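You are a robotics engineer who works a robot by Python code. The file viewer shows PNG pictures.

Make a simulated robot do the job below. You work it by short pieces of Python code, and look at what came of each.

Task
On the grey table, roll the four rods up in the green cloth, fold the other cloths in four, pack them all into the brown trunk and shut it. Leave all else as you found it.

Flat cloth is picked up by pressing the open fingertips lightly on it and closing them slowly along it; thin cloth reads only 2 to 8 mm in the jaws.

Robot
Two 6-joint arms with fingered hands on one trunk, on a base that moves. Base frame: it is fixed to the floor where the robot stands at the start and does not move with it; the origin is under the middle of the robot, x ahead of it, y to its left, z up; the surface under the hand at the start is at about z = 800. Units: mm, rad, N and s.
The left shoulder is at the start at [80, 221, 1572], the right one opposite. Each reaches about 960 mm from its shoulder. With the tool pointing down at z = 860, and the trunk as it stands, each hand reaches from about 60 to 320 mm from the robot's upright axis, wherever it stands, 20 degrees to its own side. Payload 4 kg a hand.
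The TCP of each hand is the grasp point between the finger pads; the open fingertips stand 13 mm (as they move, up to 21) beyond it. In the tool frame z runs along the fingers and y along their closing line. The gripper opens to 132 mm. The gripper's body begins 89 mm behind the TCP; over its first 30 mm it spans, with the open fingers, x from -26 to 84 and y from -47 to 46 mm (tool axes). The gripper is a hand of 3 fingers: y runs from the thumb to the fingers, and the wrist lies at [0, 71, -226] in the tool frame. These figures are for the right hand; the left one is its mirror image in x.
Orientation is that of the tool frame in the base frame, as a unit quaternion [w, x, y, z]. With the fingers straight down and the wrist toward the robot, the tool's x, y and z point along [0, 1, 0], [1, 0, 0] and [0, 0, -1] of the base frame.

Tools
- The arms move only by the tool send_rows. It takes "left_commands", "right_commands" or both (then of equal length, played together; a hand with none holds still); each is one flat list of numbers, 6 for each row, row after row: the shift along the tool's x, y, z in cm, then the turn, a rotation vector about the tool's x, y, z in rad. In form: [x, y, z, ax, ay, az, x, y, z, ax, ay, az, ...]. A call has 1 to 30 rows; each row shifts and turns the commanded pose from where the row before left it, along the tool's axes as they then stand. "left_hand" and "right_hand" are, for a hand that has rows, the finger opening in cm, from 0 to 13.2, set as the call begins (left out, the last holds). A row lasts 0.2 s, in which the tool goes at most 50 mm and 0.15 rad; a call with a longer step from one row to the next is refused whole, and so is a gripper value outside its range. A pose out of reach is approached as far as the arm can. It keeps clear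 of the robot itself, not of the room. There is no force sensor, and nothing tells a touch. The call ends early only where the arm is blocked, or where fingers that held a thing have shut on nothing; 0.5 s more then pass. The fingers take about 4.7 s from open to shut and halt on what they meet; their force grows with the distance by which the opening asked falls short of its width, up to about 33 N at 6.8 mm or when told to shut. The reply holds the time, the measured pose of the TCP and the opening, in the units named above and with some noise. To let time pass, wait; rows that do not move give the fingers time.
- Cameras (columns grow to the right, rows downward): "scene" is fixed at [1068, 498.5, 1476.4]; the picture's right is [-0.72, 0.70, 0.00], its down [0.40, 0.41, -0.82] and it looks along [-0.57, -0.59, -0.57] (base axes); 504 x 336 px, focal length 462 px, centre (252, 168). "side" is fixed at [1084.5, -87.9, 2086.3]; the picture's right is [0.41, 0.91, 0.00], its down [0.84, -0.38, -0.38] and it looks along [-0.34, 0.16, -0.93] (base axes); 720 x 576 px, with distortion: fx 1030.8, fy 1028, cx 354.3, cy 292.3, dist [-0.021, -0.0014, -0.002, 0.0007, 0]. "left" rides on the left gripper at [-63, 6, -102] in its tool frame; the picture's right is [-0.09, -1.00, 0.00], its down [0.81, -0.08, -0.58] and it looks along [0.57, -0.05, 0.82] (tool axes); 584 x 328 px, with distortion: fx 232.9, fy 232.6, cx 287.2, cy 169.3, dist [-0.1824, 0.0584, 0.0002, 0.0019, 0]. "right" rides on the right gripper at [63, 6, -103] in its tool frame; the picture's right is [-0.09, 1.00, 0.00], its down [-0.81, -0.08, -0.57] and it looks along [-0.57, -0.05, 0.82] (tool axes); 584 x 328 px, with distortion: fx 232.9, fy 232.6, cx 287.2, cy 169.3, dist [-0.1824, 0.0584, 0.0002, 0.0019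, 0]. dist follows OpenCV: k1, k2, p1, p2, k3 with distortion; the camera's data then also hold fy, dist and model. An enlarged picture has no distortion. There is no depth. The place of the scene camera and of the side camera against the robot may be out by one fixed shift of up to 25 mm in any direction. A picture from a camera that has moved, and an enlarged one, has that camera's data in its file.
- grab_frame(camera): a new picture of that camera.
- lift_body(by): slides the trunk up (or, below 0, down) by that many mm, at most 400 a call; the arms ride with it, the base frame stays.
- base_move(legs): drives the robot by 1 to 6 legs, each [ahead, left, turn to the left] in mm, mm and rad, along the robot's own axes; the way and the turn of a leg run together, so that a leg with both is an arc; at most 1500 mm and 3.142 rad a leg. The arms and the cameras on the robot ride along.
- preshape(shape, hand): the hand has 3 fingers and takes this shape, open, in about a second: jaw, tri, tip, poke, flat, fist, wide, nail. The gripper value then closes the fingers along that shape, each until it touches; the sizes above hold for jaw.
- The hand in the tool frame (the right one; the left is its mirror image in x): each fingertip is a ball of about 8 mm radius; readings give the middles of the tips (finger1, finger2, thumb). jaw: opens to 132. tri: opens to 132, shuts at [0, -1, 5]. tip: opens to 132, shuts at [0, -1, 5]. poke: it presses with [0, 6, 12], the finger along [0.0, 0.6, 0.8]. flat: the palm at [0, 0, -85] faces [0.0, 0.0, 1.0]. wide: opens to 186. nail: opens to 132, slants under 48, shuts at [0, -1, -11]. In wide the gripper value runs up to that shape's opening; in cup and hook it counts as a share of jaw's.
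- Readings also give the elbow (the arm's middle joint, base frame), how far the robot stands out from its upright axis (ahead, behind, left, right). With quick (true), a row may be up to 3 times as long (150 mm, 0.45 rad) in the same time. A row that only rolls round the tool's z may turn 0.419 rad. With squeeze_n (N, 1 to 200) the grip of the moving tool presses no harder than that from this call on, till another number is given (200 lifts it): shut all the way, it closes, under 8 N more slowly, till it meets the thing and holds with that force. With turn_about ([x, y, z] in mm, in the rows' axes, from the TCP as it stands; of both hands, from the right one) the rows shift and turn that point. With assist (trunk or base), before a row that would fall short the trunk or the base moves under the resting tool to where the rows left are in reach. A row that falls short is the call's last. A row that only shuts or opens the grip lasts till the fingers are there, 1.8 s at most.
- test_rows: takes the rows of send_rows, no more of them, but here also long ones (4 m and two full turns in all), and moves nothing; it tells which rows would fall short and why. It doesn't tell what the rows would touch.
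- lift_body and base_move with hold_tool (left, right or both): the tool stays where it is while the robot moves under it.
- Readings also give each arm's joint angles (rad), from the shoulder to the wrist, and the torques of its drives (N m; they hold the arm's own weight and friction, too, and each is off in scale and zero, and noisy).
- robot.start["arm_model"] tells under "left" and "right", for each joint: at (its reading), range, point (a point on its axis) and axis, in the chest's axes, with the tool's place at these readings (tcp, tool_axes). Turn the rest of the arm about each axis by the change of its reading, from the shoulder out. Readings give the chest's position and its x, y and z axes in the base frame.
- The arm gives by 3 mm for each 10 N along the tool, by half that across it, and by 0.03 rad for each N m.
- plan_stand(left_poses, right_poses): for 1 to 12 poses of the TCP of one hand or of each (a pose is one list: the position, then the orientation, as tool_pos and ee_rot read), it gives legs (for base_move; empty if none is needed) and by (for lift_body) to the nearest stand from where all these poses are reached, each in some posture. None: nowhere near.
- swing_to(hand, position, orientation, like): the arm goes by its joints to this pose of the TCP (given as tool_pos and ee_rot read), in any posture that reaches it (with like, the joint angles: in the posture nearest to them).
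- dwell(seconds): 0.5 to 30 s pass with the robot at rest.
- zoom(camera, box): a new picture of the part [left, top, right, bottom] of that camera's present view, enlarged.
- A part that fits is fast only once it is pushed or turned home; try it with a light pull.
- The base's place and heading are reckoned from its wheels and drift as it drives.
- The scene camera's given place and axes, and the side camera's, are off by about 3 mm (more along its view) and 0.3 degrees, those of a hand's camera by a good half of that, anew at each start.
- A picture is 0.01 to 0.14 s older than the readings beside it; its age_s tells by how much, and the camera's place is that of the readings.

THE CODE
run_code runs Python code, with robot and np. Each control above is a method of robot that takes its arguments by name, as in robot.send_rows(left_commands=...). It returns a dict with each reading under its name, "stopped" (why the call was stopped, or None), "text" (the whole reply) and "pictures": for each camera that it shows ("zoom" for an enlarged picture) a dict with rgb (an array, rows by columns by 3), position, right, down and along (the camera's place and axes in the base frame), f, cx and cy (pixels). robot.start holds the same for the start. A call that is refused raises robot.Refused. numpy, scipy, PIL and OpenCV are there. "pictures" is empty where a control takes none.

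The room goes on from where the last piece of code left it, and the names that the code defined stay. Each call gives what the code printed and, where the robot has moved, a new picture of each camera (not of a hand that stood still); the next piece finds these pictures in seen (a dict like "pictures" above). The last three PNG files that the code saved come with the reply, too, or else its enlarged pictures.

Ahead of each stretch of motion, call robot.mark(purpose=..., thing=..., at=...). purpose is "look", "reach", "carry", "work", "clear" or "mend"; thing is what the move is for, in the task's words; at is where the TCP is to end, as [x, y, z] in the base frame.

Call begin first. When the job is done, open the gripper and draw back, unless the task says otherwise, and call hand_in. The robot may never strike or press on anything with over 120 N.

Request:
begin()

```text
The code runs in /workdir/runs/start0.
time_s: 0.0
left_tool_pos: [623.8, 277.0, 984.7]
left_ee_rot: [-0.001, 0.707, 0.707, -0.001]
left_opening: 132.0
left_shape: jaw
left_fingertips: [[-12.0, 73.9, 4.7], [12.2, 74.2, 5.1], [-0.3, -75.1, 3.6]]
left_joint angles: [0.093, 0.777, 0.0, 0.555, -0.065, -2.026, -0.098]
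left_joint torques: [2.85, 16.56, 1.29, 10.27, 0.14, -0.47, 0.11]
left_elbow: [369.0, 247.0, 1331.0]
right_tool_pos: [625.4, -270.3, 985.7]
right_ee_rot: [-0.001, 0.707, 0.707, -0.001]
right_opening: 132.0
right_shape: jaw
right_fingertips: [[12.2, 73.7, 5.4], [-11.4, 74.3, 5.2], [0.2, -74.2, 3.4]]
right_joint angles: [0.08, 0.778, 0.0, 0.553, -0.058, -2.026, -0.087]
right_joint torques: [0.2, 21.65, 0.93, 8.93, -0.04, -0.37, 0.28]
right_elbow: [369.0, -244.0, 1332.0]
trunk travel left (down, up): [-824.0, 16.0]
robot x, y, heading: [2.5, -0.2, -0.0]
stands out: [750.0, 290.0, 320.0, 310.0]
chest position: [6.0, 0.0, 1571.6]
chest axes: [[1.0, 0.0, -0.0038], [0.0, 1.0, 0.0], [0.0038, 0.0, 1.0]]
at 0 s; pictures: scene, right, left, side
```

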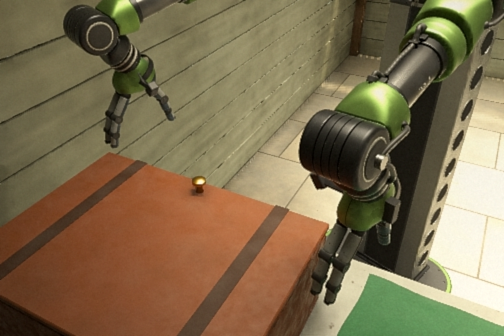

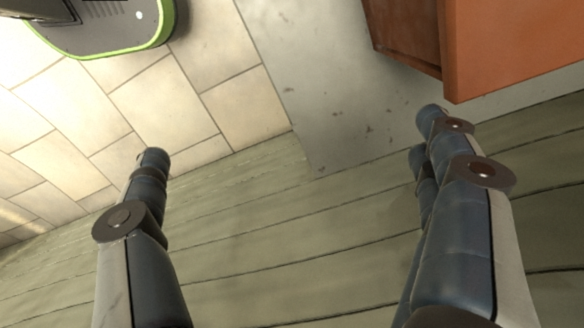

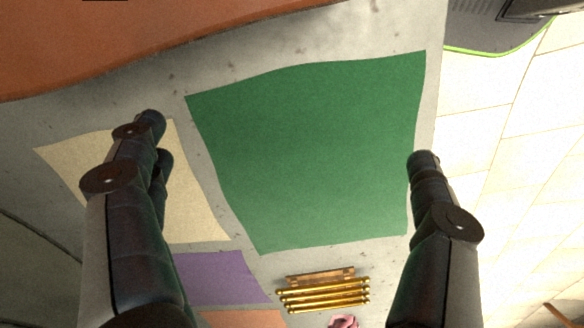

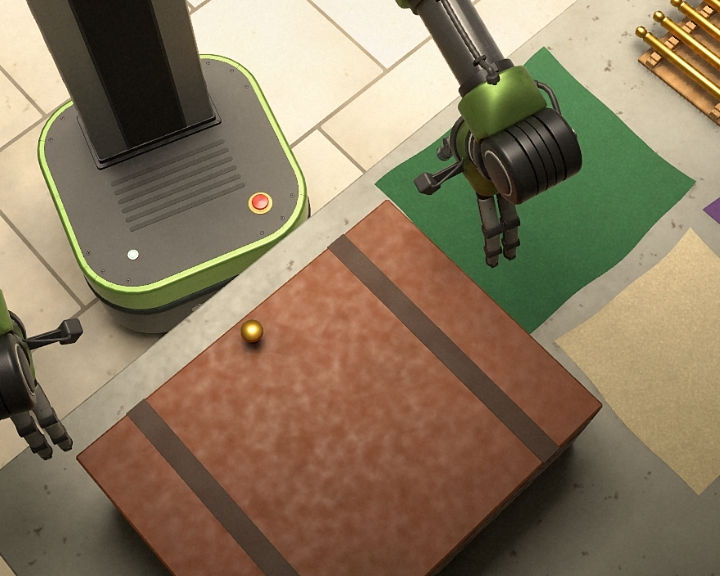

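```python
import numpy as np, json
s=robot.start
print(s.keys())
for k,v in s['pictures'].items():
    print(k,{a:(b if a!='rgb' else b.shape) for a,b in v.items()})
print(s['arm_model'])
print(s['text'])
print([m for m in dir(robot) if not m.startswith('_')])
from PIL import Image
for k in ['left','scene','side']:
    im=Image.fromarray(s['pictures'][k]['rgb']); im=im.resize((im.width*2,im.height*2),Image.LANCZOS); im.save(f'{k}0.png')
```

```text
dict_keys(['stopped', 'text', 'time_s', 'left_tool_pos', 'left_ee_rot', 'left_opening', 'left_shape', 'left_fingertips', 'left_joint angles', 'left_joint torques', 'left_elbow', 'right_tool_pos', 'right_ee_rot', 'right_opening', 'right_shape', 'right_fingertips', 'right_joint angles', 'right_joint torques', 'right_elbow', 'trunk travel left (down, up)', 'robot x, y, heading', 'stands out', 'chest position', 'chest axes', 'pictures', 'arm_model'])
scene {'position': array([1068. ,  498.5, 1476.4]), 'right': array([-0.7189,  0.6951,  0.    ]), 'down': array([ 0.3958,  0.4094, -0.822 ]), 'along': array([-0.5714, -0.591 , -0.5695]), 'f': 461.6, 'cx': 252.0, 'cy': 168.0, 'age_s': 0.124, 'rgb': (336, 504, 3)}
right {'position': array([ 630.7, -208.5, 1088.1]), 'right': array([ 9.957e-01, -9.300e-02, -4.000e-04]), 'down': array([-0.0757, -0.8144,  0.5753]), 'along': array([-0.0539, -0.5728, -0.8179]), 'f': 232.9, 'cx': 287.2, 'cy': 169.3, 'fy': 232.6, 'dist': array([-0.1824,  0.0584,  0.0002,  0.0019,  0.    ]), 'model': 'radial', 'age_s': 0.116, 'rgb': (328, 584, 3)}
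left {'position': array([ 629.1,  214.6, 1086.8]), 'right': array([-0.9956, -0.0938,  0.0018]), 'down': array([-0.0757,  0.8144,  0.5753]), 'along': array([-0.0554,  0.5726, -0.8179]), 'f': 232.9, 'cx': 287.2, 'cy': 169.3, 'fy': 232.6, 'dist': array([-0.1824,  0.0584,  0.0002,  0.0019,  0.    ]), 'model': 'radial', 'age_s': 0.103, 'rgb': (328, 584, 3)}
side {'position': array([1084.5,  -87.9, 2086.3]), 'right': array([0.4149, 0.9099, 0.    ]), 'down': array([ 0.8425, -0.3842, -0.3777]), 'along': array([-0.3437,  0.1567, -0.9259]), 'f': 1030.8, 'cx': 354.3, 'cy': 292.3, 'fy': 1028.0, 'dist': array([-0.021 , -0.0014, -0.002 ,  0.0007,  0.    ]), 'model': 'radial', 'age_s': 0.129, 'rgb': (576, 720, 3)}
{'left': {'at': [0.0918, 0.77615, 0.0, 0.55536, -0.06528, -2.02563, -0.09844], 'range': [[-1.8675, 1.8675], [-1.15192, 2.16421], [0.0, 0.0], [0.03491, 2.56563], [-2.86234, 2.86234], [-2.00713, 2.00713], [-3.00197, 3.00197]], 'point': [[73.6, 220.8, 104.0], [74.0, 220.8, 0.4], [152.8, 228.0, -79.6], [363.5, 247.4, -239.5], [460.7, 256.3, -301.9], [685.9, 277.0, -356.2], [641.1, 277.0, -410.0]], 'axis': [[-0.0038, 0.0, 1.0], [0.0917, -0.9958, 0.0003], [0.0, 0.0, 0.0], [0.0917, -0.9958, 0.0003], [-0.9683, -0.0891, 0.2333], [0.0764, -0.9951, -0.063], [0.639, 0.0003, 0.7692]], 'slides': [False, False, False, False, False, False, False], 'tcp': [616.3, 277.0, -582.1], 'tool_axes': [[-0.0007, 1.0, 0.0002], [1.0, 0.0007, 0.0049], [0.0049, 0.0002, -1.0]]}, 'right': {'at': [0.08081, 0.77877, 0.0, 0.55397, -0.05725, -2.02615, -0.08709], 'range': [[-1.8675, 1.8675], [-1.15192, 2.16421], [0.0, 0.0], [0.03491, 2.56563], [-2.86234, 2.86234], [-2.00713, 2.00713], [-3.00197, 3.00197]], 'point': [[73.6, -220.9, 104.0], [74.0, -220.9, 0.4], [153.1, -227.2, -79.4], [364.4, -244.3, -238.7], [461.7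, -252.2, -301.1], [687.2, -270.4, -355.0], [642.5, -270.4, -408.9]], 'axis': [[0.0038, 0.0, -1.0], [-0.0807, -0.9967, -0.0003], [0.0, 0.0, 0.0], [-0.0807, -0.9967, -0.0003], [0.9695, -0.0785, -0.2322], [-0.0674, -0.9962, 0.0554], [-0.638, 0.0004, -0.77]], 'slides': [False, False, False, False, False, False, False], 'tcp': [617.9, -270.4, -581.1], 'tool_axes': [[0.0004, 1.0, 0.0002], [1.0, -0.0004, 0.0062], [0.0062, 0.0001, -1.0]]}}
time_s: 0.0
left_tool_pos: [623.8, 277.0, 984.7]
left_ee_rot: [-0.001, 0.707, 0.707, -0.001]
left_opening: 132.0
left_shape: jaw
left_fingertips: [[-12.0, 73.9, 4.7], [12.2, 74.2, 5.1], [-0.3, -75.1, 3.6]]
left_joint angles: [0.093, 0.777, 0.0, 0.555, -0.065, -2.026, -0.098]
left_joint torques: [2.85, 16.56, 1.29, 10.27, 0.14, -0.47, 0.11]
left_elbow: [369.0, 247.0, 1331.0]
right_tool_pos: [625.4, -270.3, 985.7]
right_ee_rot: [-0.001, 0.707, 0.707, -0.001]
right_opening: 132.0
right_shape: jaw
right_fingertips: [[12.2, 73.7, 5.4], [-11.4, 74.3, 5.2], [0.2, -74.2, 3.4]]
right_joint angles: [0.08, 0.778, 0.0, 0.553, -0.058, -2.026, -0.087]
right_joint torques: [0.2, 21.65, 0.93, 8.93, -0.04, -0.37, 0.28]
right_elbow: [369.0, -244.0, 1332.0]
trunk travel left (down, up): [-824.0, 16.0]
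robot x, y, heading: [2.5, -0.2, -0.0]
stands out: [750.0, 290.0, 320.0, 310.0]
chest position: [6.0, 0.0, 1571.6]
chest axes: [[1.0, 0.0, -0.0038], [0.0, 1.0, 0.0], [0.0038, 0.0, 1.0]]
['Refused', 'start']
at 0 s; pictures: left0.png, scene0.png, side0.png
```

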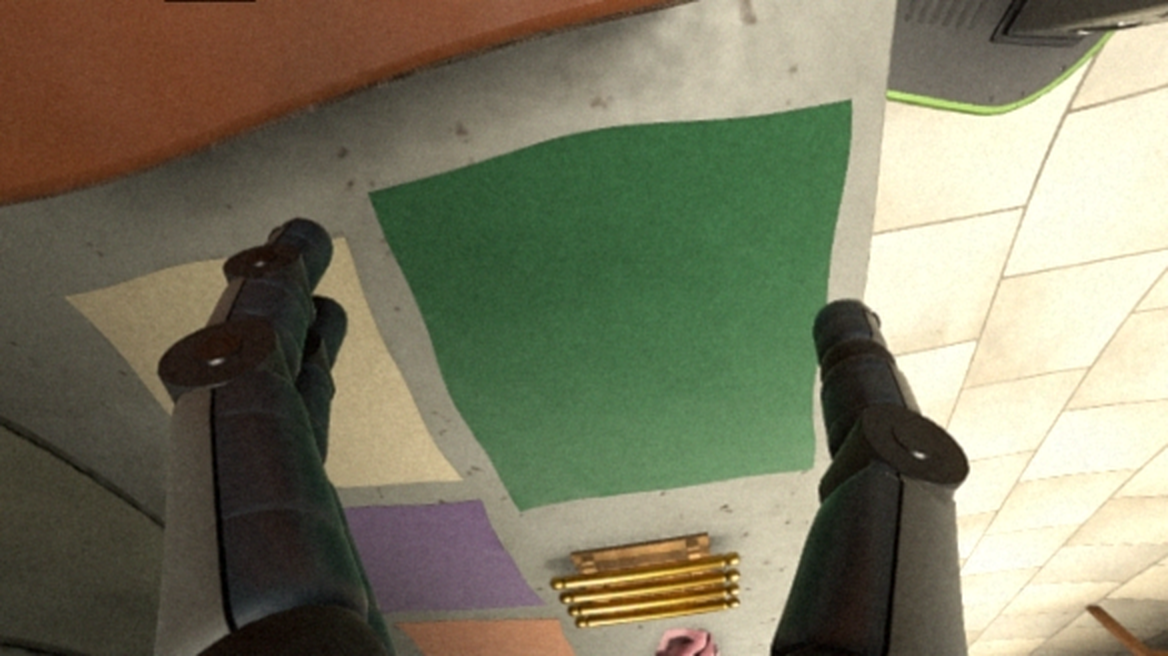

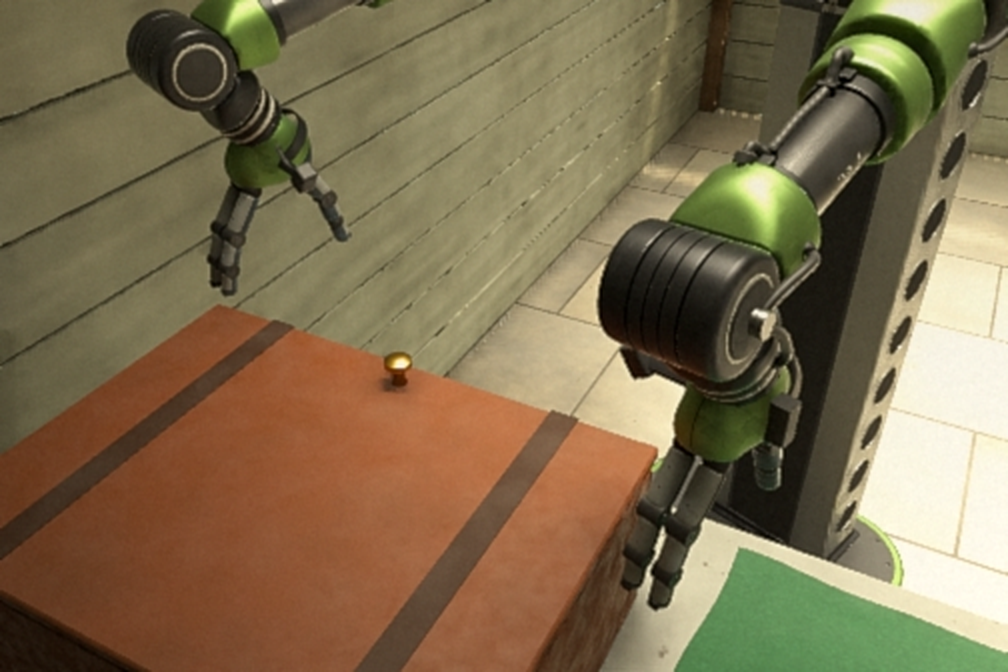

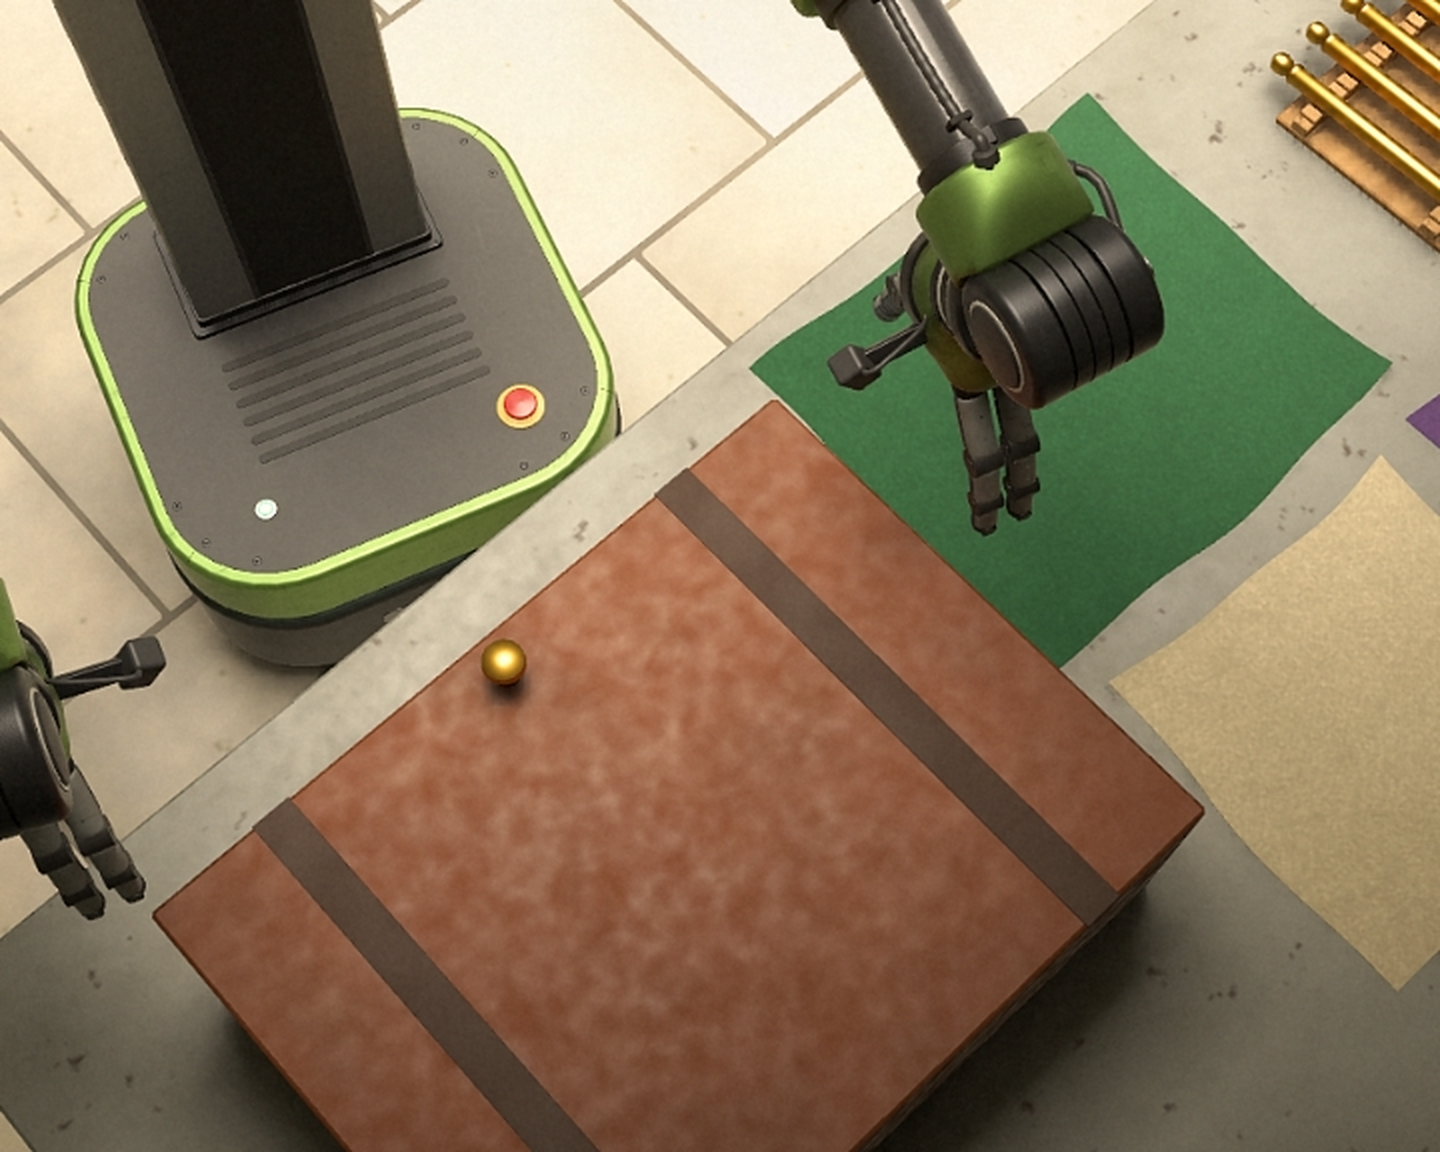

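```python
import cv2
from scipy.spatial.transform import Rotation as Rot
P0=s['pictures']
def Kd(c):
    K=np.array([[c['f'],0,c['cx']],[0,c.get('fy',c['f']),c['cy']],[0,0,1.]])
    return K,np.array(c.get('dist',np.zeros(5)),float)
def ray(c,u,v):
    K,d=Kd(c)
    x,y=cv2.undistortPointsIter(np.array([[[u,v]]],float),K,d,None,None,(cv2.TERM_CRITERIA_COUNT|cv2.TERM_CRITERIA_EPS,100,1e-9))[0,0]
    r=x*np.array(c['right'])+y*np.array(c['down'])+np.array(c['along'])
    return np.array(c['position'],float),r/np.linalg.norm(r)
def onz(c,u,v,z):
    p,r=ray(c,u,v); return p+r*(z-p[2])/r[2]
def proj(c,X):
    X=np.atleast_2d(np.array(X,float))-np.array(c['position'])
    Q=np.stack([X@np.array(c['right']),X@np.array(c['down']),X@np.array(c['along'])],1)
    K,d=Kd(c)
    return cv2.projectPoints(Q,np.zeros(3),np.zeros(3),K,d)[0][:,0]
def tri(*obs):
    A=np.zeros((3,3));b=np.zeros(3);rs=[]
    for c,u,v in obs:
        p,r=ray(c,u,v);M=np.eye(3)-np.outer(r,r);A+=M;b+=M@p;rs.append((p,M))
    X=np.linalg.solve(A,b)
    return X.round(1),[round(float(np.linalg.norm(M@(X-p))),1) for p,M in rs]
def ortho(c,z,x0,x1,y0,y1,sc=1.0,grid=50,name=None):
    # picture: up = +x, left = +y
    H=int((x1-x0)*sc);W=int((y1-y0)*sc)
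    xs=x1-(np.arange(H)+.5)/sc; ys=y1-(np.arange(W)+.5)/sc
    X,Y=np.meshgrid(xs,ys,indexing='ij')
    D=np.stack([X,Y,np.full_like(X,z)],-1)-np.array(c['position'])
    a=D@np.array(c['right']);b=D@np.array(c['down']);w=D@np.array(c['along'])
    ok=w>1;w=np.where(ok,w,1)
    x=a/w;y=b/w;K,d=Kd(c);r2=x*x+y*y
    f=1+d[0]*r2+d[1]*r2*r2+d[4]*r2**3
    xd=x*f+2*d[2]*x*y+d[3]*(r2+2*x*x);yd=y*f+d[2]*(r2+2*y*y)+2*d[3]*x*y
    U=K[0,0]*xd+K[0,2];V=K[1,1]*yd+K[1,2]
    U[~ok|(r2>4)]=-100
    im=cv2.remap(np.ascontiguousarray(c['rgb']),U.astype(np.float32),V.astype(np.float32),cv2.INTER_CUBIC)
    if grid:
        ov=im.copy()
        for gx in np.arange(np.ceil(x0/grid)*grid,x1,grid):
            r=int((x1-gx)*sc);cv2.line(ov,(0,r),(W,r),(0,255,255),1)
        for gy in np.arange(np.ceil(y0/grid)*grid,y1,grid):
            q=int((y1-gy)*sc);cv2.line(ov,(q,0),(q,H),(0,255,255),1)
        im=cv2.addWeighted(ov,.3,im,.7,0)
        for gx in np.arange(np.ceil(x0/grid)*grid,x1,grid):
            r=int((x1-gx)*sc);cv2.putText(im,str(int(gx)),(2,r-2),0,.4,(255,255,0),1)
        for gy in np.arange(np.ceil(y0/grid)*grid,y1,grid):
            q=int((y1-gy)*sc);cv2.putText(im,str(int(gy)),(q+2,12),0,.4,(255,255,0),1)
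    if name: Image.fromarray(im).save(name)
    return im
sc_,sd,L0,R0=P0['scene'],P0['side'],P0['left'],P0['right']
print('knob',tri((sc_,199,181),(sd,252,331)))
print('lid front-left corner',tri((sc_,328,224.5),(sd,387,200)))
print('lid front-right corner',tri((sc_,109.5,153),(sd,77,457.5),(R0,455,104)))
print('green corner near right',tri((sc_,369.5,274),(sd,375,184),(L0,425.5,50)))
print('green corner near left',tri((sd,544,46.5),(L0,406,235)))
print('green corner far left',tri((sd,696,181),(L0,260.5,255)))
print('beige near left',tri((sd,691,228),(L0,231,239.5)))
print('beige near right',tri((sd,555,342),(L0,172,118.5)))
print('beige far right',tri((sd,699,495),(L0,33,148.5)))
print('rod ball 1',tri((sd,641,32),(L0,366.5,280)))
```

```text
knob (array([ 681.1,  -29.4, 1002.1]), [3.9, 3.9])
lid front-left corner (array([585.2, 182.5, 978.6]), [5.2, 5.2])
lid front-right corner (array([ 725.9, -259.2,  969.7]), [6.6, 3.1, 4.7])
green corner near right (array([476.6, 221.1, 812.7]), [9.3, 1.6, 7.8])
green corner near left (array([364. , 548.1, 806.9]), [2.8, 2.8])
green corner far left (array([648. , 643.7, 795.9]), [3.3, 3.3])
beige near left (array([708.3, 599.8, 793.7]), [3.3, 3.3])
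beige near right (array([779.4, 346.9, 791.2]), [2.1, 2.1])
beige far right (array([1035.5,  412.6,  795.2]), [2.6, 2.6])
rod ball 1 (array([410.9, 680.8, 828.2]), [4.1, 4.1])
at 0 s; pictures: none, as the robot has not moved
```

```python
a=ortho(sd,800,250,1300,-500,850,0.9,100,'o_side.png')
b=ortho(L0,800,100,1300,0,1400,0.8,100,'o_left.png')
c=ortho(R0,800,300,1300,-900,100,0.8,100,'o_right.png')
```

```text
at 0 s; pictures: o_side.png, o_left.png, o_right.png
```

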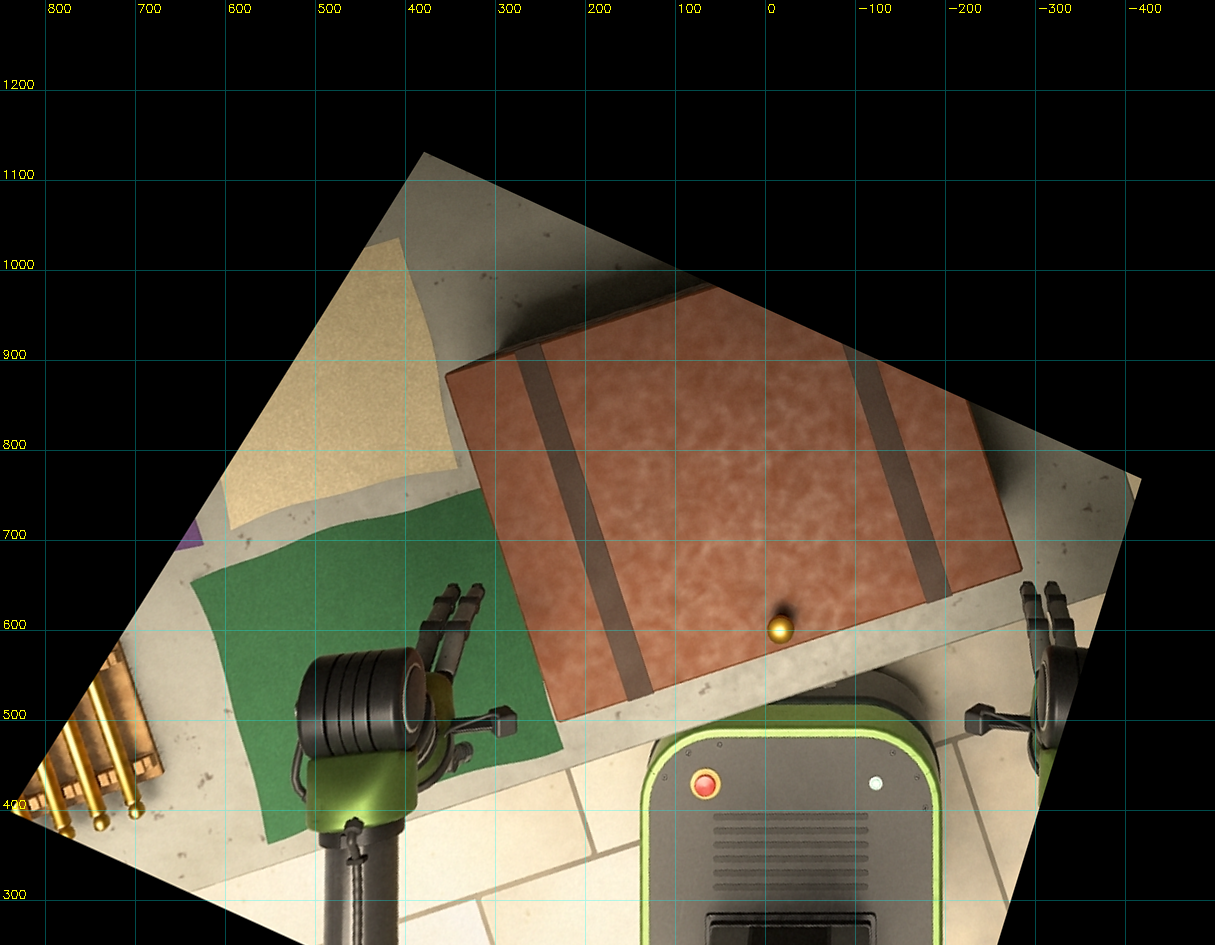

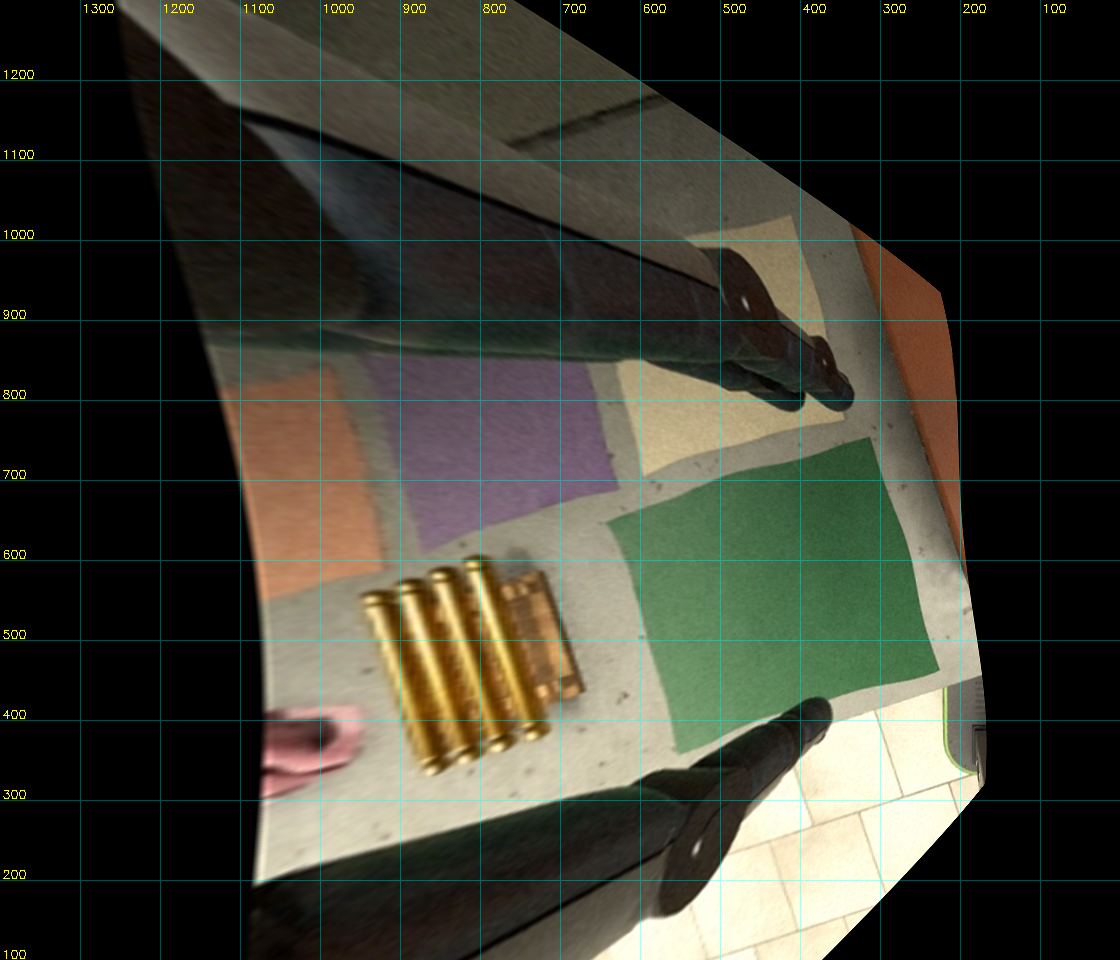

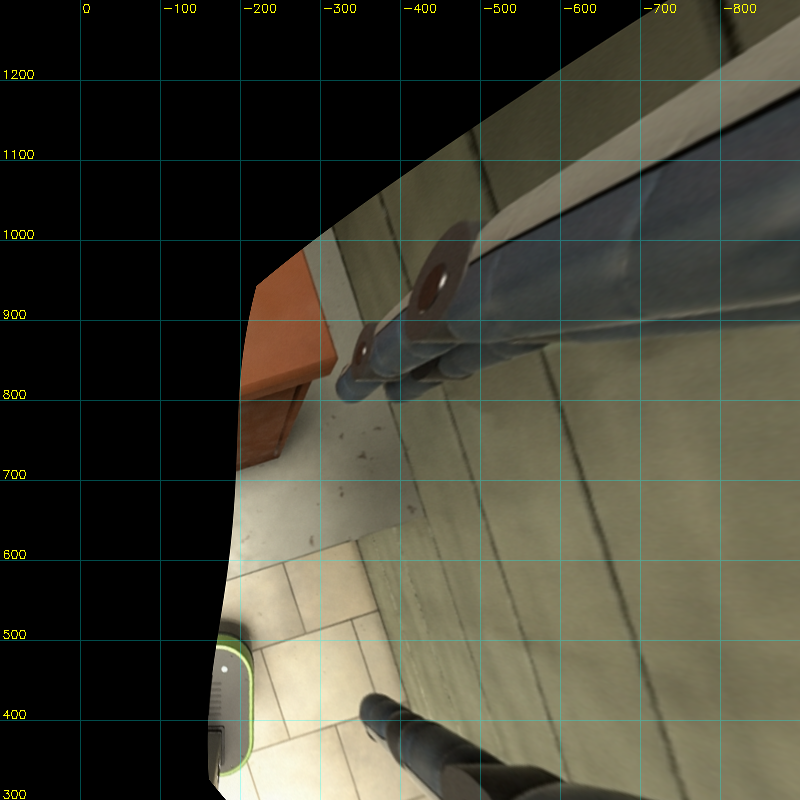

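```python
z1=robot.zoom(camera='left',box=[160,230,400,328])
z2=robot.zoom(camera='side',box=[600,0,720,130])
z3=robot.zoom(camera='scene',box=[160,150,260,220])
for z in (z1,z2,z3):
    c=z['pictures']['zoom']; print({a:(b if a!='rgb' else b.shape) for a,b in c.items()})
```

```text
{'position': array([ 629.1,  214.6, 1086.8]), 'right': array([-0.9956, -0.0938,  0.0018]), 'down': array([-0.0757,  0.8144,  0.5753]), 'along': array([-0.0554,  0.5726, -0.8179]), 'f': 498.5, 'cx': 312.6, 'cy': -96.6, 'age_s': 0.103, 'rgb': (327, 584, 3)}
{'position': array([1084.5,  -87.9, 2086.3]), 'right': array([0.4149, 0.9099, 0.    ]), 'down': array([ 0.8425, -0.3842, -0.3777]), 'along': array([-0.3437,  0.1567, -0.9259]), 'f': 4560.4, 'cx': -907.3, 'cy': 1298.3, 'age_s': 0.129, 'rgb': (579, 720, 3)}
{'position': array([1068. ,  498.5, 1476.4]), 'right': array([-0.7189,  0.6951,  0.    ]), 'down': array([ 0.3958,  0.4094, -0.822 ]), 'along': array([-0.5714, -0.591 , -0.5695]), 'f': 2215.6, 'cx': 453.6, 'cy': 86.4, 'age_s': 0.124, 'rgb': (336, 504, 3)}
at 0 s; pictures: 002_zoom.png, 003_zoom.png, 004_zoom.png
```

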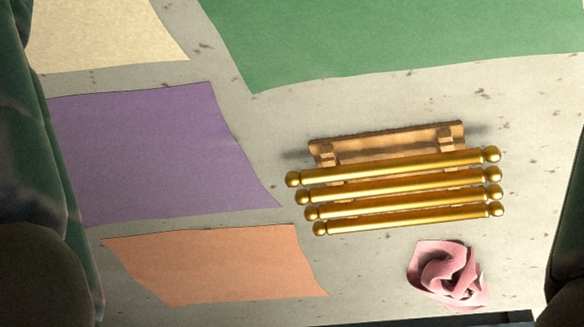

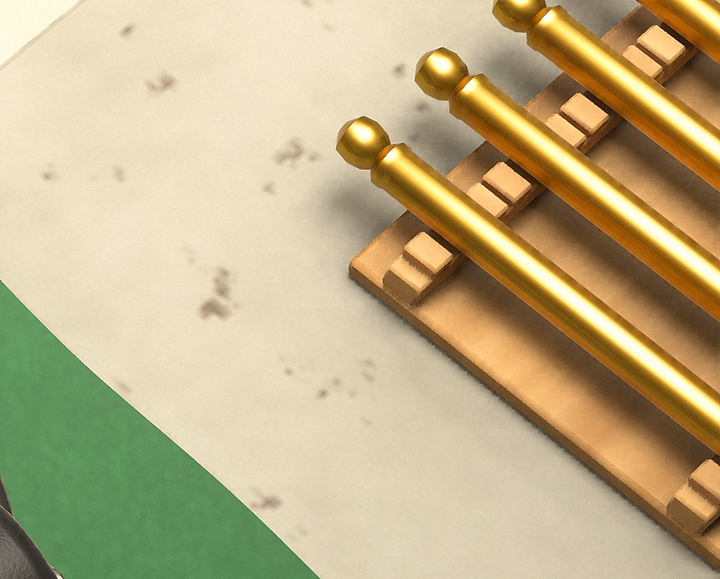

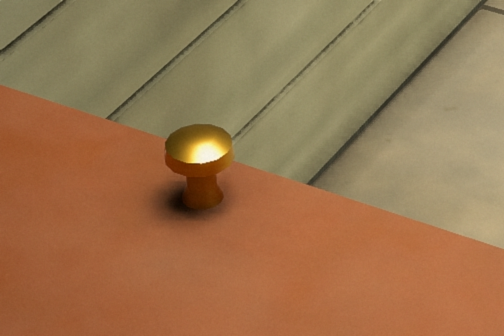

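```python
# table edge from the side and hand cameras
E=[onz(sd,u/2,v/2,800) for u,v in [(1155,20),(740,340),(330,667),(20,922)]]
E=np.array(E);print(E.round(1))
d=E[0]-E[-1];TH=np.arctan2(-d[0],d[1]);print(np.degrees(TH))
E2=np.array([onz(L0,446,10,800),onz(L0,436,130,800),onz(R0,240,15,800),onz(R0,290,125,800)]);print(E2.round(1))
TH=np.radians(18.0)
RT=Rot.from_euler('z',TH).as_matrix()
def B(p): return RT@np.array(p,float)     # table -> base
def T(p): return (RT.T@np.array(p,float).T).T   # base -> table
print(T(E).round(1),T(E2).round(1))
AM=s['arm_model']
JI=[0,1,3,4,5,6]
def fk(h,q,full=False):
    m=AM[h];R=np.eye(3);t=np.zeros(3);pts=[];axs=[]
    for k,i in enumerate(JI):
        a=np.array(m['axis'][i]);a=a/np.linalg.norm(a);p=np.array(m['point'][i])
        pts.append(R@p+t);axs.append(R@a)
        Ri=Rot.from_rotvec(a*(q[k]-m['at'][i])).as_matrix()
        t=t+R@(p-Ri@p);R=R@Ri
    p=R@np.array(m['tcp'])+t;Rt=R@np.array(m['tool_axes']).T
    return (p,Rt,np.array(pts),np.array(axs)) if full else (p,Rt)
LIM={h:np.array([AM[h]['range'][i] for i in JI]) for h in AM}
def ik(h,p,R,q0,it=60):
    q=np.array(q0,float)
    for _ in range(it):
        pp,RR,pts,axs=fk(h,q,True)
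        e=np.r_[p-pp,200*Rot.from_matrix(R@RR.T).as_rotvec()]
        if np.linalg.norm(e)<.05:break
        J=np.vstack([np.cross(axs,pp-pts).T,200*axs.T])
        dq=np.linalg.solve(J.T@J+25*np.eye(6),J.T@e)
        dq*=min(1,.4/np.abs(dq).max())
        q=np.clip(q+dq,LIM[h][:,0],LIM[h][:,1])
    pp,RR=fk(h,q)
    return q,float(np.linalg.norm(np.r_[p-pp,200*Rot.from_matrix(R@RR.T).as_rotvec()]))
def ori(yaw,tilt=0,side=0):
    """tool orientation in table frame. yaw (deg): direction of tool y (thumb->fingers), 0=+u, 90=+v.
    tilt (deg): tips lean toward +u; side (deg): tips lean toward +v"""
    a=np.radians(yaw);y=np.array([np.cos(a),np.sin(a),0]);z=np.array([0,0,-1.]);R=np.stack([np.cross(y,z),y,z],1)
    return Rot.from_rotvec(np.radians([side,-tilt,0])).as_matrix()@R
print(ori(0,20).round(2),ori(0,0,20).round(2))
def iks(h,p,R):
    out=[]
    for q4 in (-2,-.7,.7,2):
      for q5 in (-1,1):
        for q6 in (-2,0,2):
            q,e=ik(h,p,R,[0,.7,.8,q4,q5,q6],40)
            if e<1 and not any(np.abs(q-o).max()<.05 for o in out): out.append(q)
    return out
for yaw in (0,45,90,135,180):
  for x in (400,600,800):
    print(yaw,x,[o.round(2).tolist() for o in iks('left',np.array([x,120,810-1300.]),ori(yaw))])
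# base outline
for z in (200,250,300): print(z,[onz(sd,u/2,v/2,z).round(0).tolist() for u,v in [(197,337),(441,247),(420,540),(120,450),(570,270)]])
```

```text
[[ 325.3  630.9  800. ]
 [ 445.6  227.8  800. ]
 [ 556.7 -123.5  800. ]
 [ 637.  -363.8  800. ]]
17.395235033888557
[[ 454.   181.9  800. ]
 [ 402.5  326.3  800. ]
 [ 579.2 -199.2  800. ]
 [ 622.2 -338.2  800. ]]
[[ 504.4  499.5  800. ]
 [ 494.2   79.   800. ]
 [ 491.3 -289.5  800. ]
 [ 493.4 -542.8  800. ]] [[ 487.9   32.7  800. ]
 [ 483.6  185.9  800. ]
 [ 489.2 -368.4  800. ]
 [ 487.2 -513.9  800. ]]
[[ 0.    0.94  0.34]
 [ 1.    0.    0.  ]
 [ 0.    0.34 -0.94]] [[ 0.    1.    0.  ]
 [ 0.94  0.    0.34]
 [ 0.34  0.   -0.94]]
0 400 []
0 600 []
0 800 []
45 400 []
45 600 []
45 800 []
90 400 [[-0.09, -0.1, 2.11, 0.73, -1.85, 1.93], [-0.09, -0.1, 2.11, -2.41, 1.85, -1.21]]
90 600 [[-0.06, 0.42, 1.44, 0.71, -1.76, 1.8], [-0.06, 0.42, 1.44, -2.43, 1.76, -1.34]]
90 800 []
135 400 [[-0.18, -0.23, 2.23, -2.76, 1.41, -0.55], [-0.18, -0.23, 2.23, 0.38, -1.41, 2.59]]
135 600 [[-0.11, 0.29, 1.63, -2.72, 1.37, -0.64], [-0.11, 0.29, 1.63, 0.43, -1.37, 2.5]]
135 800 []
180 400 [[-0.38, -0.24, 2.24, -0.24, -1.35, -2.79]]
180 600 [[-0.22, 0.26, 1.68, -0.15, -1.26, -2.93]]
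180 800 [[-0.15, 0.95, 0.49, -0.14, -0.76, -2.92]]
200 [[-90.0, -138.0, 200.0], [-86.0, 134.0, 200.0], [221.0, -11.0, 200.0], [1.0, -252.0, 200.0], [-3.0, 247.0, 200.0]]
250 [[-59.0, -136.0, 250.0], [-55.0, 128.0, 250.0], [244.0, -13.0, 250.0], [30.0, -248.0, 250.0], [26.0, 238.0, 250.0]]
300 [[-28.0, -135.0, 300.0], [-24.0, 122.0, 300.0], [267.0, -15.0, 300.0], [59.0, -244.0, 300.0], [55.0, 230.0, 300.0]]
at 0 s; pictures: none, as the robot has not moved
```

```python
def quat(R):
    x,y,z,w=Rot.from_matrix(R).as_quat();return [w,x,y,z]
def Rq(q): return Rot.from_quat([q[1],q[2],q[3],q[0]]).as_matrix()
def pose(p,R): return [float(v) for v in list(B(p))+quat(RT@R)]
for u in (700,900,1000,1100,1200,1280):
    try:
        r=robot.plan_stand(left_poses=[pose([u,620,812],ori(-150))],right_poses=[pose([u,400,812],ori(150))])
        print(u,r['text'][:300])
    except robot.Refused as e: print(u,e)
```

```text
700 legs: [[300.0, 375.0, 0.0]]
by: -200.0
900 legs: [[300.0, 525.0, 0.0]]
by: -200.0
1000 legs: [[300.0, 525.0, 0.0]]
by: -400.0
1100 legs: [[375.0, 525.0, 0.0], [0.0, 0.0, 0.262]]
by: -300.0
1200 legs: [[300.0, 675.0, 0.0], [0.0, 0.0, 0.262]]
by: -500.0
1280 legs: None
by: None
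at 0 s; pictures: scene, side
```

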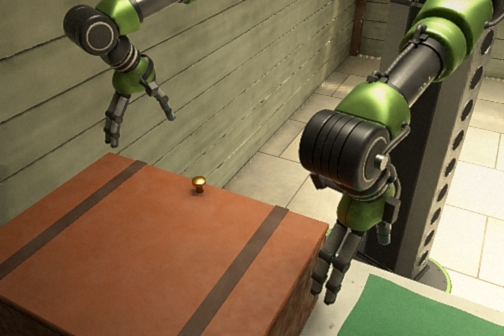

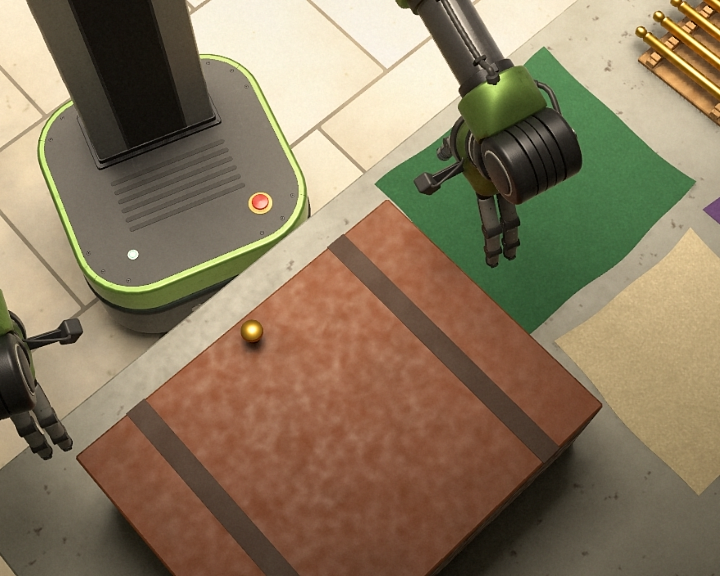

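```python
from scipy.interpolate import PchipInterpolator
from scipy.spatial.transform import Slerp
S={'last':s}
CMD={}
def meas(h,r=None):
    r=r or S['last'];return T(r[h+'_tool_pos']),RT.T@Rq(r[h+'_ee_rot'])
def sync(r=None):
    if r is not None:S['last']=r
    for h in ('left','right'):CMD[h]=meas(h)
sync()
def chest(r=None):
    r=r or S['last'];return T(r['chest position']),RT.T@np.array(r['chest axes']).T
def joints(h,r=None):
    r=r or S['last'];return np.array(r[h+'_joint angles'])[JI]
def desc(R):
    z=R[:,2];y=R[:,1]
    return 'yaw %.0f tilt %.0f side %.0f'%(np.degrees(np.arctan2(y[1],y[0])),np.degrees(np.arcsin(z[0])),np.degrees(np.arcsin(z[1])))
def show(r=None):
    r=r or S['last']
    print('t',r['time_s'],'stopped',r['stopped'])
    for h in ('left','right'):
        p,R=meas(h,r)
        print(' ',h,p.round(1),desc(R),'err',(p-CMD[h][0]).round(1),'open',r[h+'_opening'],'tips',r[h+'_fingertips'],'q',joints(h,r).round(2))
def dense(h,wps,start=None,n=400):
    p0,R0_=start or CMD[h]
    ps=[np.array(p0,float)];Rs=[R0_]
    for w in wps:
        p,R=w if isinstance(w,tuple) else (w,None)
        ps.append(np.array(p,float));Rs.append(Rs[-1] if R is None else R)
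    return np.array(ps),Rot.from_matrix(np.array(Rs))
def plan(paths,v=40.,w=.12,n=None,ease=True,start=None):
    """paths: {hand:[waypoints]}, same count for both hands; v mm/row, w rad/row. -> {hand:[(p,R)]}"""
    D={h:dense(h,wp,None if start is None else start[h]) for h,wp in paths.items()}
    m=max(len(d[0]) for d in D.values())-1
    assert all(len(d[0])-1==m for d in D.values())
    seg=np.zeros(m)
    for ps,Rs in D.values():
        seg=np.maximum(seg,np.linalg.norm(np.diff(ps,axis=0),axis=1)/v)
        seg=np.maximum(seg,(Rs[:-1].inv()*Rs[1:]).magnitude()/w)
    t=np.r_[0,np.cumsum(np.maximum(seg,1e-3))]
    N=n or int(np.ceil(t[-1]))+(2 if ease else 0)
    while True:
        wt=np.ones(N)
        if ease and N>=4: wt[0]=wt[-1]=.35;wt[1]=wt[-2]=.75
        tt=np.minimum(np.cumsum(wt)/wt.sum()*t[-1],t[-1])
        out={};ok=True
        for h,(ps,Rs) in D.items():
            P=PchipInterpolator(t,ps,axis=0)(tt);Q=Slerp(t,Rs)(tt)
            PP=np.vstack([ps[0],P]);QQ=Rot.concatenate([Rs[0],Q])
            if np.linalg.norm(np.diff(PP,axis=0),axis=1).max()>49 or (QQ[:-1].inv()*QQ[1:]).magnitude().max()>.147: ok=False
            out[h]=list(zip(P,Q.as_matrix()))
        if ok:return out
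        N+=1
def rows(h,seq,start=None):
    p,R=start or CMD[h];o=[]
    for p2,R2 in seq:
        o+=list(R.T@(p2-p)/10)+list(Rot.from_matrix(R.T@R2).as_rotvec());p,R=p2,R2
    return [round(float(x),5) for x in o]
def check(seqs,ch=None,q0=None,verbose=True):
    cp,cR=ch or chest();res={}
    for h,seq in seqs.items():
        q=joints(h) if q0 is None else q0[h];worst=0;mar=9;dq=0;Q=[]
        for p,R in seq:
            q2,e=ik(h,cR.T@(p-cp),cR.T@R,q);dq=max(dq,np.abs(q2-q).max());q=q2;worst=max(worst,e);Q.append(q)
        Q=np.array(Q);mg=np.minimum(Q-LIM[h][:,0],LIM[h][:,1]-Q).min(0)
        if verbose:print(h,len(seq),'rows; ik err %.1f'%worst,'margins',mg.round(2),'max dq %.2f'%dq,'end',q.round(2))
        res[h]=q
    return res
def play(seqs,lh=None,rh=None,quiet=False,**kw):
    N=len(next(iter(seqs.values())))
    k=int(np.ceil(N/30));cuts=np.linspace(0,N,k+1).round().astype(int)
    for a,b in zip(cuts[:-1],cuts[1:]):
        args=dict(kw)
        for h,seq in seqs.items(): args[h+'_commands']=rows(h,seq[a:b])
        if lh is not None:args['left_hand']=lh/10
        if rh is not None:args['right_hand']=rh/10
        r=robot.send_rows(**args);S['last']=r
        for h,seq in seqs.items():CMD[h]=seq[b-1]
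        if r['stopped']:
            show(r);print(r['text']);sync();raise RuntimeError('stopped: '+str(r['stopped']))
    if not quiet:show(r)
    return r
def go(L=None,R=None,lh=None,rh=None,v=40.,w=.12,n=None,ease=True,quiet=False,dry=False,**kw):
    paths={h:p for h,p in (('left',L),('right',R)) if p}
    seqs=plan(paths,v,w,n,ease)
    if dry: return check(seqs)
    return play(seqs,lh,rh,quiet,**kw)
def mark(purpose,thing,p): robot.mark(purpose=purpose,thing=thing,at=[float(x) for x in B(p).round(0)])
def tcam(c):
    c=dict(c)
    for k in ('position','right','down','along'):c[k]=T(np.array(c[k],float))
    return c
def grab(cam): return tcam(robot.grab_frame(camera=cam)['pictures'][cam])
def zoom(cam,box): return tcam(robot.zoom(camera=cam,box=[int(x) for x in box])['pictures']['zoom'])
show()
# reach map from a stand
def stand(u0,v0,zc): return np.array([u0+4,v0,zc]),np.eye(3)
for zc in (1571,1450):
  for u0 in (300,380):
    ch=stand(u0,340,zc);print('stand',u0,zc)
    for h,p,R in [('left',[705,640,830],ori(-90)),('left',[705,260,815],ori(-90)),('left',[785,410,812],ori(-90)),('right',[545,410,812],ori(-90)),('right',[545,410,812],ori(90)),('left',[545,410,812],ori(90)),('left',[785,70,812],ori(90)),('left',[545,70,812],ori(90)),('right',[545,70,812],ori(90)),('right',[785,70,812],ori(90)),('right',[785,410,812],ori(90))]:
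        print('  ',h,p,desc(R),[o.round(2).tolist() for o in iks(h,np.array(p)-ch[0],R)])
```

```text
t 0.0 stopped None
  left [678.9  70.7 984.7] yaw -18 tilt -0 side 0 err [0. 0. 0.] open 132.0 tips [[-12.0, 73.9, 4.7], [12.2, 74.2, 5.1], [-0.3, -75.1, 3.6]] q [ 0.09  0.78  0.56 -0.06 -2.03 -0.1 ]
  right [ 511.3 -450.3  985.7] yaw -18 tilt -0 side 0 err [0. 0. 0.] open 132.0 tips [[12.2, 73.7, 5.4], [-11.4, 74.3, 5.2], [0.2, -74.2, 3.4]] q [ 0.08  0.78  0.55 -0.06 -2.03 -0.09]
stand 300 1571
   left [705, 640, 830] yaw -90 tilt 0 side 0 [[0.03, -0.07, 1.33, -0.72, -1.32, -1.39], [0.03, -0.07, 1.33, 2.42, 1.32, 1.75]]
   left [705, 260, 815] yaw -90 tilt 0 side 0 []
   left [785, 410, 812] yaw -90 tilt 0 side 0 [[-0.5, 0.42, 0.61, -0.6, -1.44, -0.86], [-0.5, 0.42, 0.61, 2.54, 1.44, 2.28]]
   right [545, 410, 812] yaw -90 tilt 0 side 0 [[-0.93, -0.18, 1.38, 0.63, -0.72, 2.12], [-0.93, -0.18, 1.38, -2.51, 0.72, -1.02]]
   right [545, 410, 812] yaw 90 tilt 0 side 0 [[-1.14, 0.16, 1.0, -0.28, -1.81, -0.4]]
   left [545, 410, 812] yaw 90 tilt 0 side 0 [[-0.45, -0.41, 1.55, 0.78, -0.97, 1.62], [-0.45, -0.41, 1.55, -2.36, 0.97, -1.52]]
   left [785, 70, 812] yaw 90 tilt 0 side 0 []
   left [545, 70, 812] yaw 90 tilt 0 side 0 [[-1.2, 0.37, 0.7, 0.55, -0.47, 2.35], [-1.2, 0.37, 0.7, -2.59, 0.47, -0.79]]
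   right [545, 70, 812] yaw 90 tilt 0 side 0 [[-0.13, -0.45, 1.58, -0.72, -1.32, -1.19], [-0.13, -0.45, 1.58, 2.42, 1.32, 1.95]]
   right [785, 70, 812] yaw 90 tilt 0 side 0 [[-0.05, 0.19, 0.96, -0.73, -1.29, -1.26], [-0.05, 0.19, 0.96, 2.41, 1.29, 1.89]]
   right [785, 410, 812] yaw 90 tilt 0 side 0 []
stand 380 1571
   left [705, 640, 830] yaw -90 tilt 0 side 0 [[0.03, -0.28, 1.52, -0.73, -1.3, -1.38], [0.03, -0.28, 1.52, 2.41, 1.3, 1.76]]
   left [705, 260, 815] yaw -90 tilt 0 side 0 [[-0.99, 0.33, 0.77, -0.36, -1.7, -0.52], [-0.99, 0.33, 0.77, 2.78, 1.7, 2.62]]
   left [785, 410, 812] yaw -90 tilt 0 side 0 [[-0.6, 0.15, 1.01, -0.56, -1.6, -0.86], [-0.6, 0.15, 1.01, 2.58, 1.6, 2.28]]
   right [545, 410, 812] yaw -90 tilt 0 side 0 [[-1.2, -0.28, 1.47, 0.45, -0.57, 2.47], [-1.2, -0.28, 1.47, -2.69, 0.57, -0.67]]
   right [545, 410, 812] yaw 90 tilt 0 side 0 [[-1.34, 0.08, 1.1, -0.15, -1.87, -0.23]]
   left [545, 410, 812] yaw 90 tilt 0 side 0 [[-0.76, -0.56, 1.63, 0.79, -0.72, 1.81], [-0.76, -0.56, 1.63, -2.35, 0.72, -1.33]]
   left [785, 70, 812] yaw 90 tilt 0 side 0 []
   left [545, 70, 812] yaw 90 tilt 0 side 0 [[-1.37, 0.27, 0.85, 0.3, -0.45, 2.72], [-1.37, 0.27, 0.85, -2.84, 0.45, -0.43]]
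   right [545, 70, 812] yaw 90 tilt 0 side 0 [[-0.25, -0.62, 1.66, -0.7, -1.32, -1.04], [-0.25, -0.62, 1.66, 2.44, 1.32, 2.1]]
   right [785, 70, 812] yaw 90 tilt 0 side 0 [[-0.07, -0.05, 1.25, -0.72, -1.33, -1.28], [-0.07, -0.05, 1.25, 2.42, 1.34, 1.86]]
   right [785, 410, 812] yaw 90 tilt 0 side 0 []
stand 300 1450
   left [705, 640, 830] yaw -90 tilt 0 side 0 [[0.03, -0.15, 1.77, -0.7, -1.6, -1.63], [0.03, -0.15, 1.77, 2.44, 1.6, 1.51]]
   left [705, 260, 815] yaw -90 tilt 0 side 0 [[-0.85, 0.33, 1.15, -0.48, -2.0, -0.81], [-0.85, 0.33, 1.15, 2.66, 2.0, 2.33]]
   left [785, 410, 812] yaw -90 tilt 0 side 0 [[-0.5, 0.23, 1.28, -0.62, -1.84, -1.14], [-0.5, 0.23, 1.28, 2.52, 1.84, 2.0]]
   right [545, 410, 812] yaw -90 tilt 0 side 0 [[-0.93, -0.28, 1.84, 0.47, -1.02, 2.36], [-0.93, -0.28, 1.84, -2.67, 1.02, -0.78]]
   right [545, 410, 812] yaw 90 tilt 0 side 0 []
   left [545, 410, 812] yaw 90 tilt 0 side 0 [[-0.45, -0.52, 2.0, 0.67, -1.22, 1.87], [-0.45, -0.52, 2.0, -2.48, 1.22, -1.27]]
   left [785, 70, 812] yaw 90 tilt 0 side 0 [[-0.8, 0.74, 0.45, 0.69, -0.78, 1.97], [-0.8, 0.74, 0.45, -2.45, 0.78, -1.17]]
   left [545, 70, 812] yaw 90 tilt 0 side 0 [[-1.2, 0.2, 1.33, 0.31, -0.89, 2.65], [-1.2, 0.2, 1.33, -2.83, 0.89, -0.49]]
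   right [545, 70, 812] yaw 90 tilt 0 side 0 [[-0.13, -0.57, 2.02, -0.69, -1.57, -1.4], [-0.13, -0.57, 2.02, 2.45, 1.57, 1.74]]
   right [785, 70, 812] yaw 90 tilt 0 side 0 [[-0.05, 0.07, 1.49, -0.7, -1.6, -1.52], [-0.05, 0.07, 1.49, 2.44, 1.6, 1.62]]
   right [785, 410, 812] yaw 90 tilt 0 side 0 [[-0.73, 0.51, 0.86, -0.52, -1.84, -0.86], [-0.73, 0.51, 0.86, 2.62, 1.84, 2.28]]
stand 380 1450
   left [705, 640, 830] yaw -90 tilt 0 side 0 [[0.03, -0.36, 1.95, -0.7, -1.57, -1.61], [0.03, -0.36, 1.95, 2.44, 1.57, 1.53]]
   left [705, 260, 815] yaw -90 tilt 0 side 0 []
   left [785, 410, 812] yaw -90 tilt 0 side 0 [[-0.6, 0.04, 1.53, -0.6, -1.94, -1.09], [-0.6, 0.04, 1.53, 2.54, 1.94, 2.05]]
   right [545, 410, 812] yaw -90 tilt 0 side 0 [[-1.2, -0.38, 1.91, 0.31, -0.89, 2.66], [-1.2, -0.38, 1.91, -2.83, 0.89, -0.48]]
   right [545, 410, 812] yaw 90 tilt 0 side 0 []
   left [545, 410, 812] yaw 90 tilt 0 side 0 [[-0.75, -0.7, 2.08, 0.61, -0.96, 2.08], [-0.75, -0.7, 2.08, -2.53, 0.96, -1.07]]
   left [785, 70, 812] yaw 90 tilt 0 side 0 [[-0.91, 0.46, 0.94, 0.53, -0.89, 2.25], [-0.91, 0.46, 0.94, -2.61, 0.89, -0.89]]
   left [545, 70, 812] yaw 90 tilt 0 side 0 [[-1.37, 0.13, 1.41, 0.17, -0.87, 2.88]]
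   right [545, 70, 812] yaw 90 tilt 0 side 0 [[-0.25, -0.77, 2.1, -0.67, -1.54, -1.23], [-0.25, -0.77, 2.1, 2.47, 1.54, 1.91]]
   right [785, 70, 812] yaw 90 tilt 0 side 0 [[-0.07, -0.14, 1.72, -0.7, -1.62, -1.52], [-0.07, -0.14, 1.72, 2.44, 1.62, 1.62]]
   right [785, 410, 812] yaw 90 tilt 0 side 0 [[-0.84, 0.31, 1.18, -0.49, -1.99, -0.82], [-0.84, 0.31, 1.18, 2.65, 1.99, 2.32]]
at 0 s; pictures: none, as the robot has not moved
```

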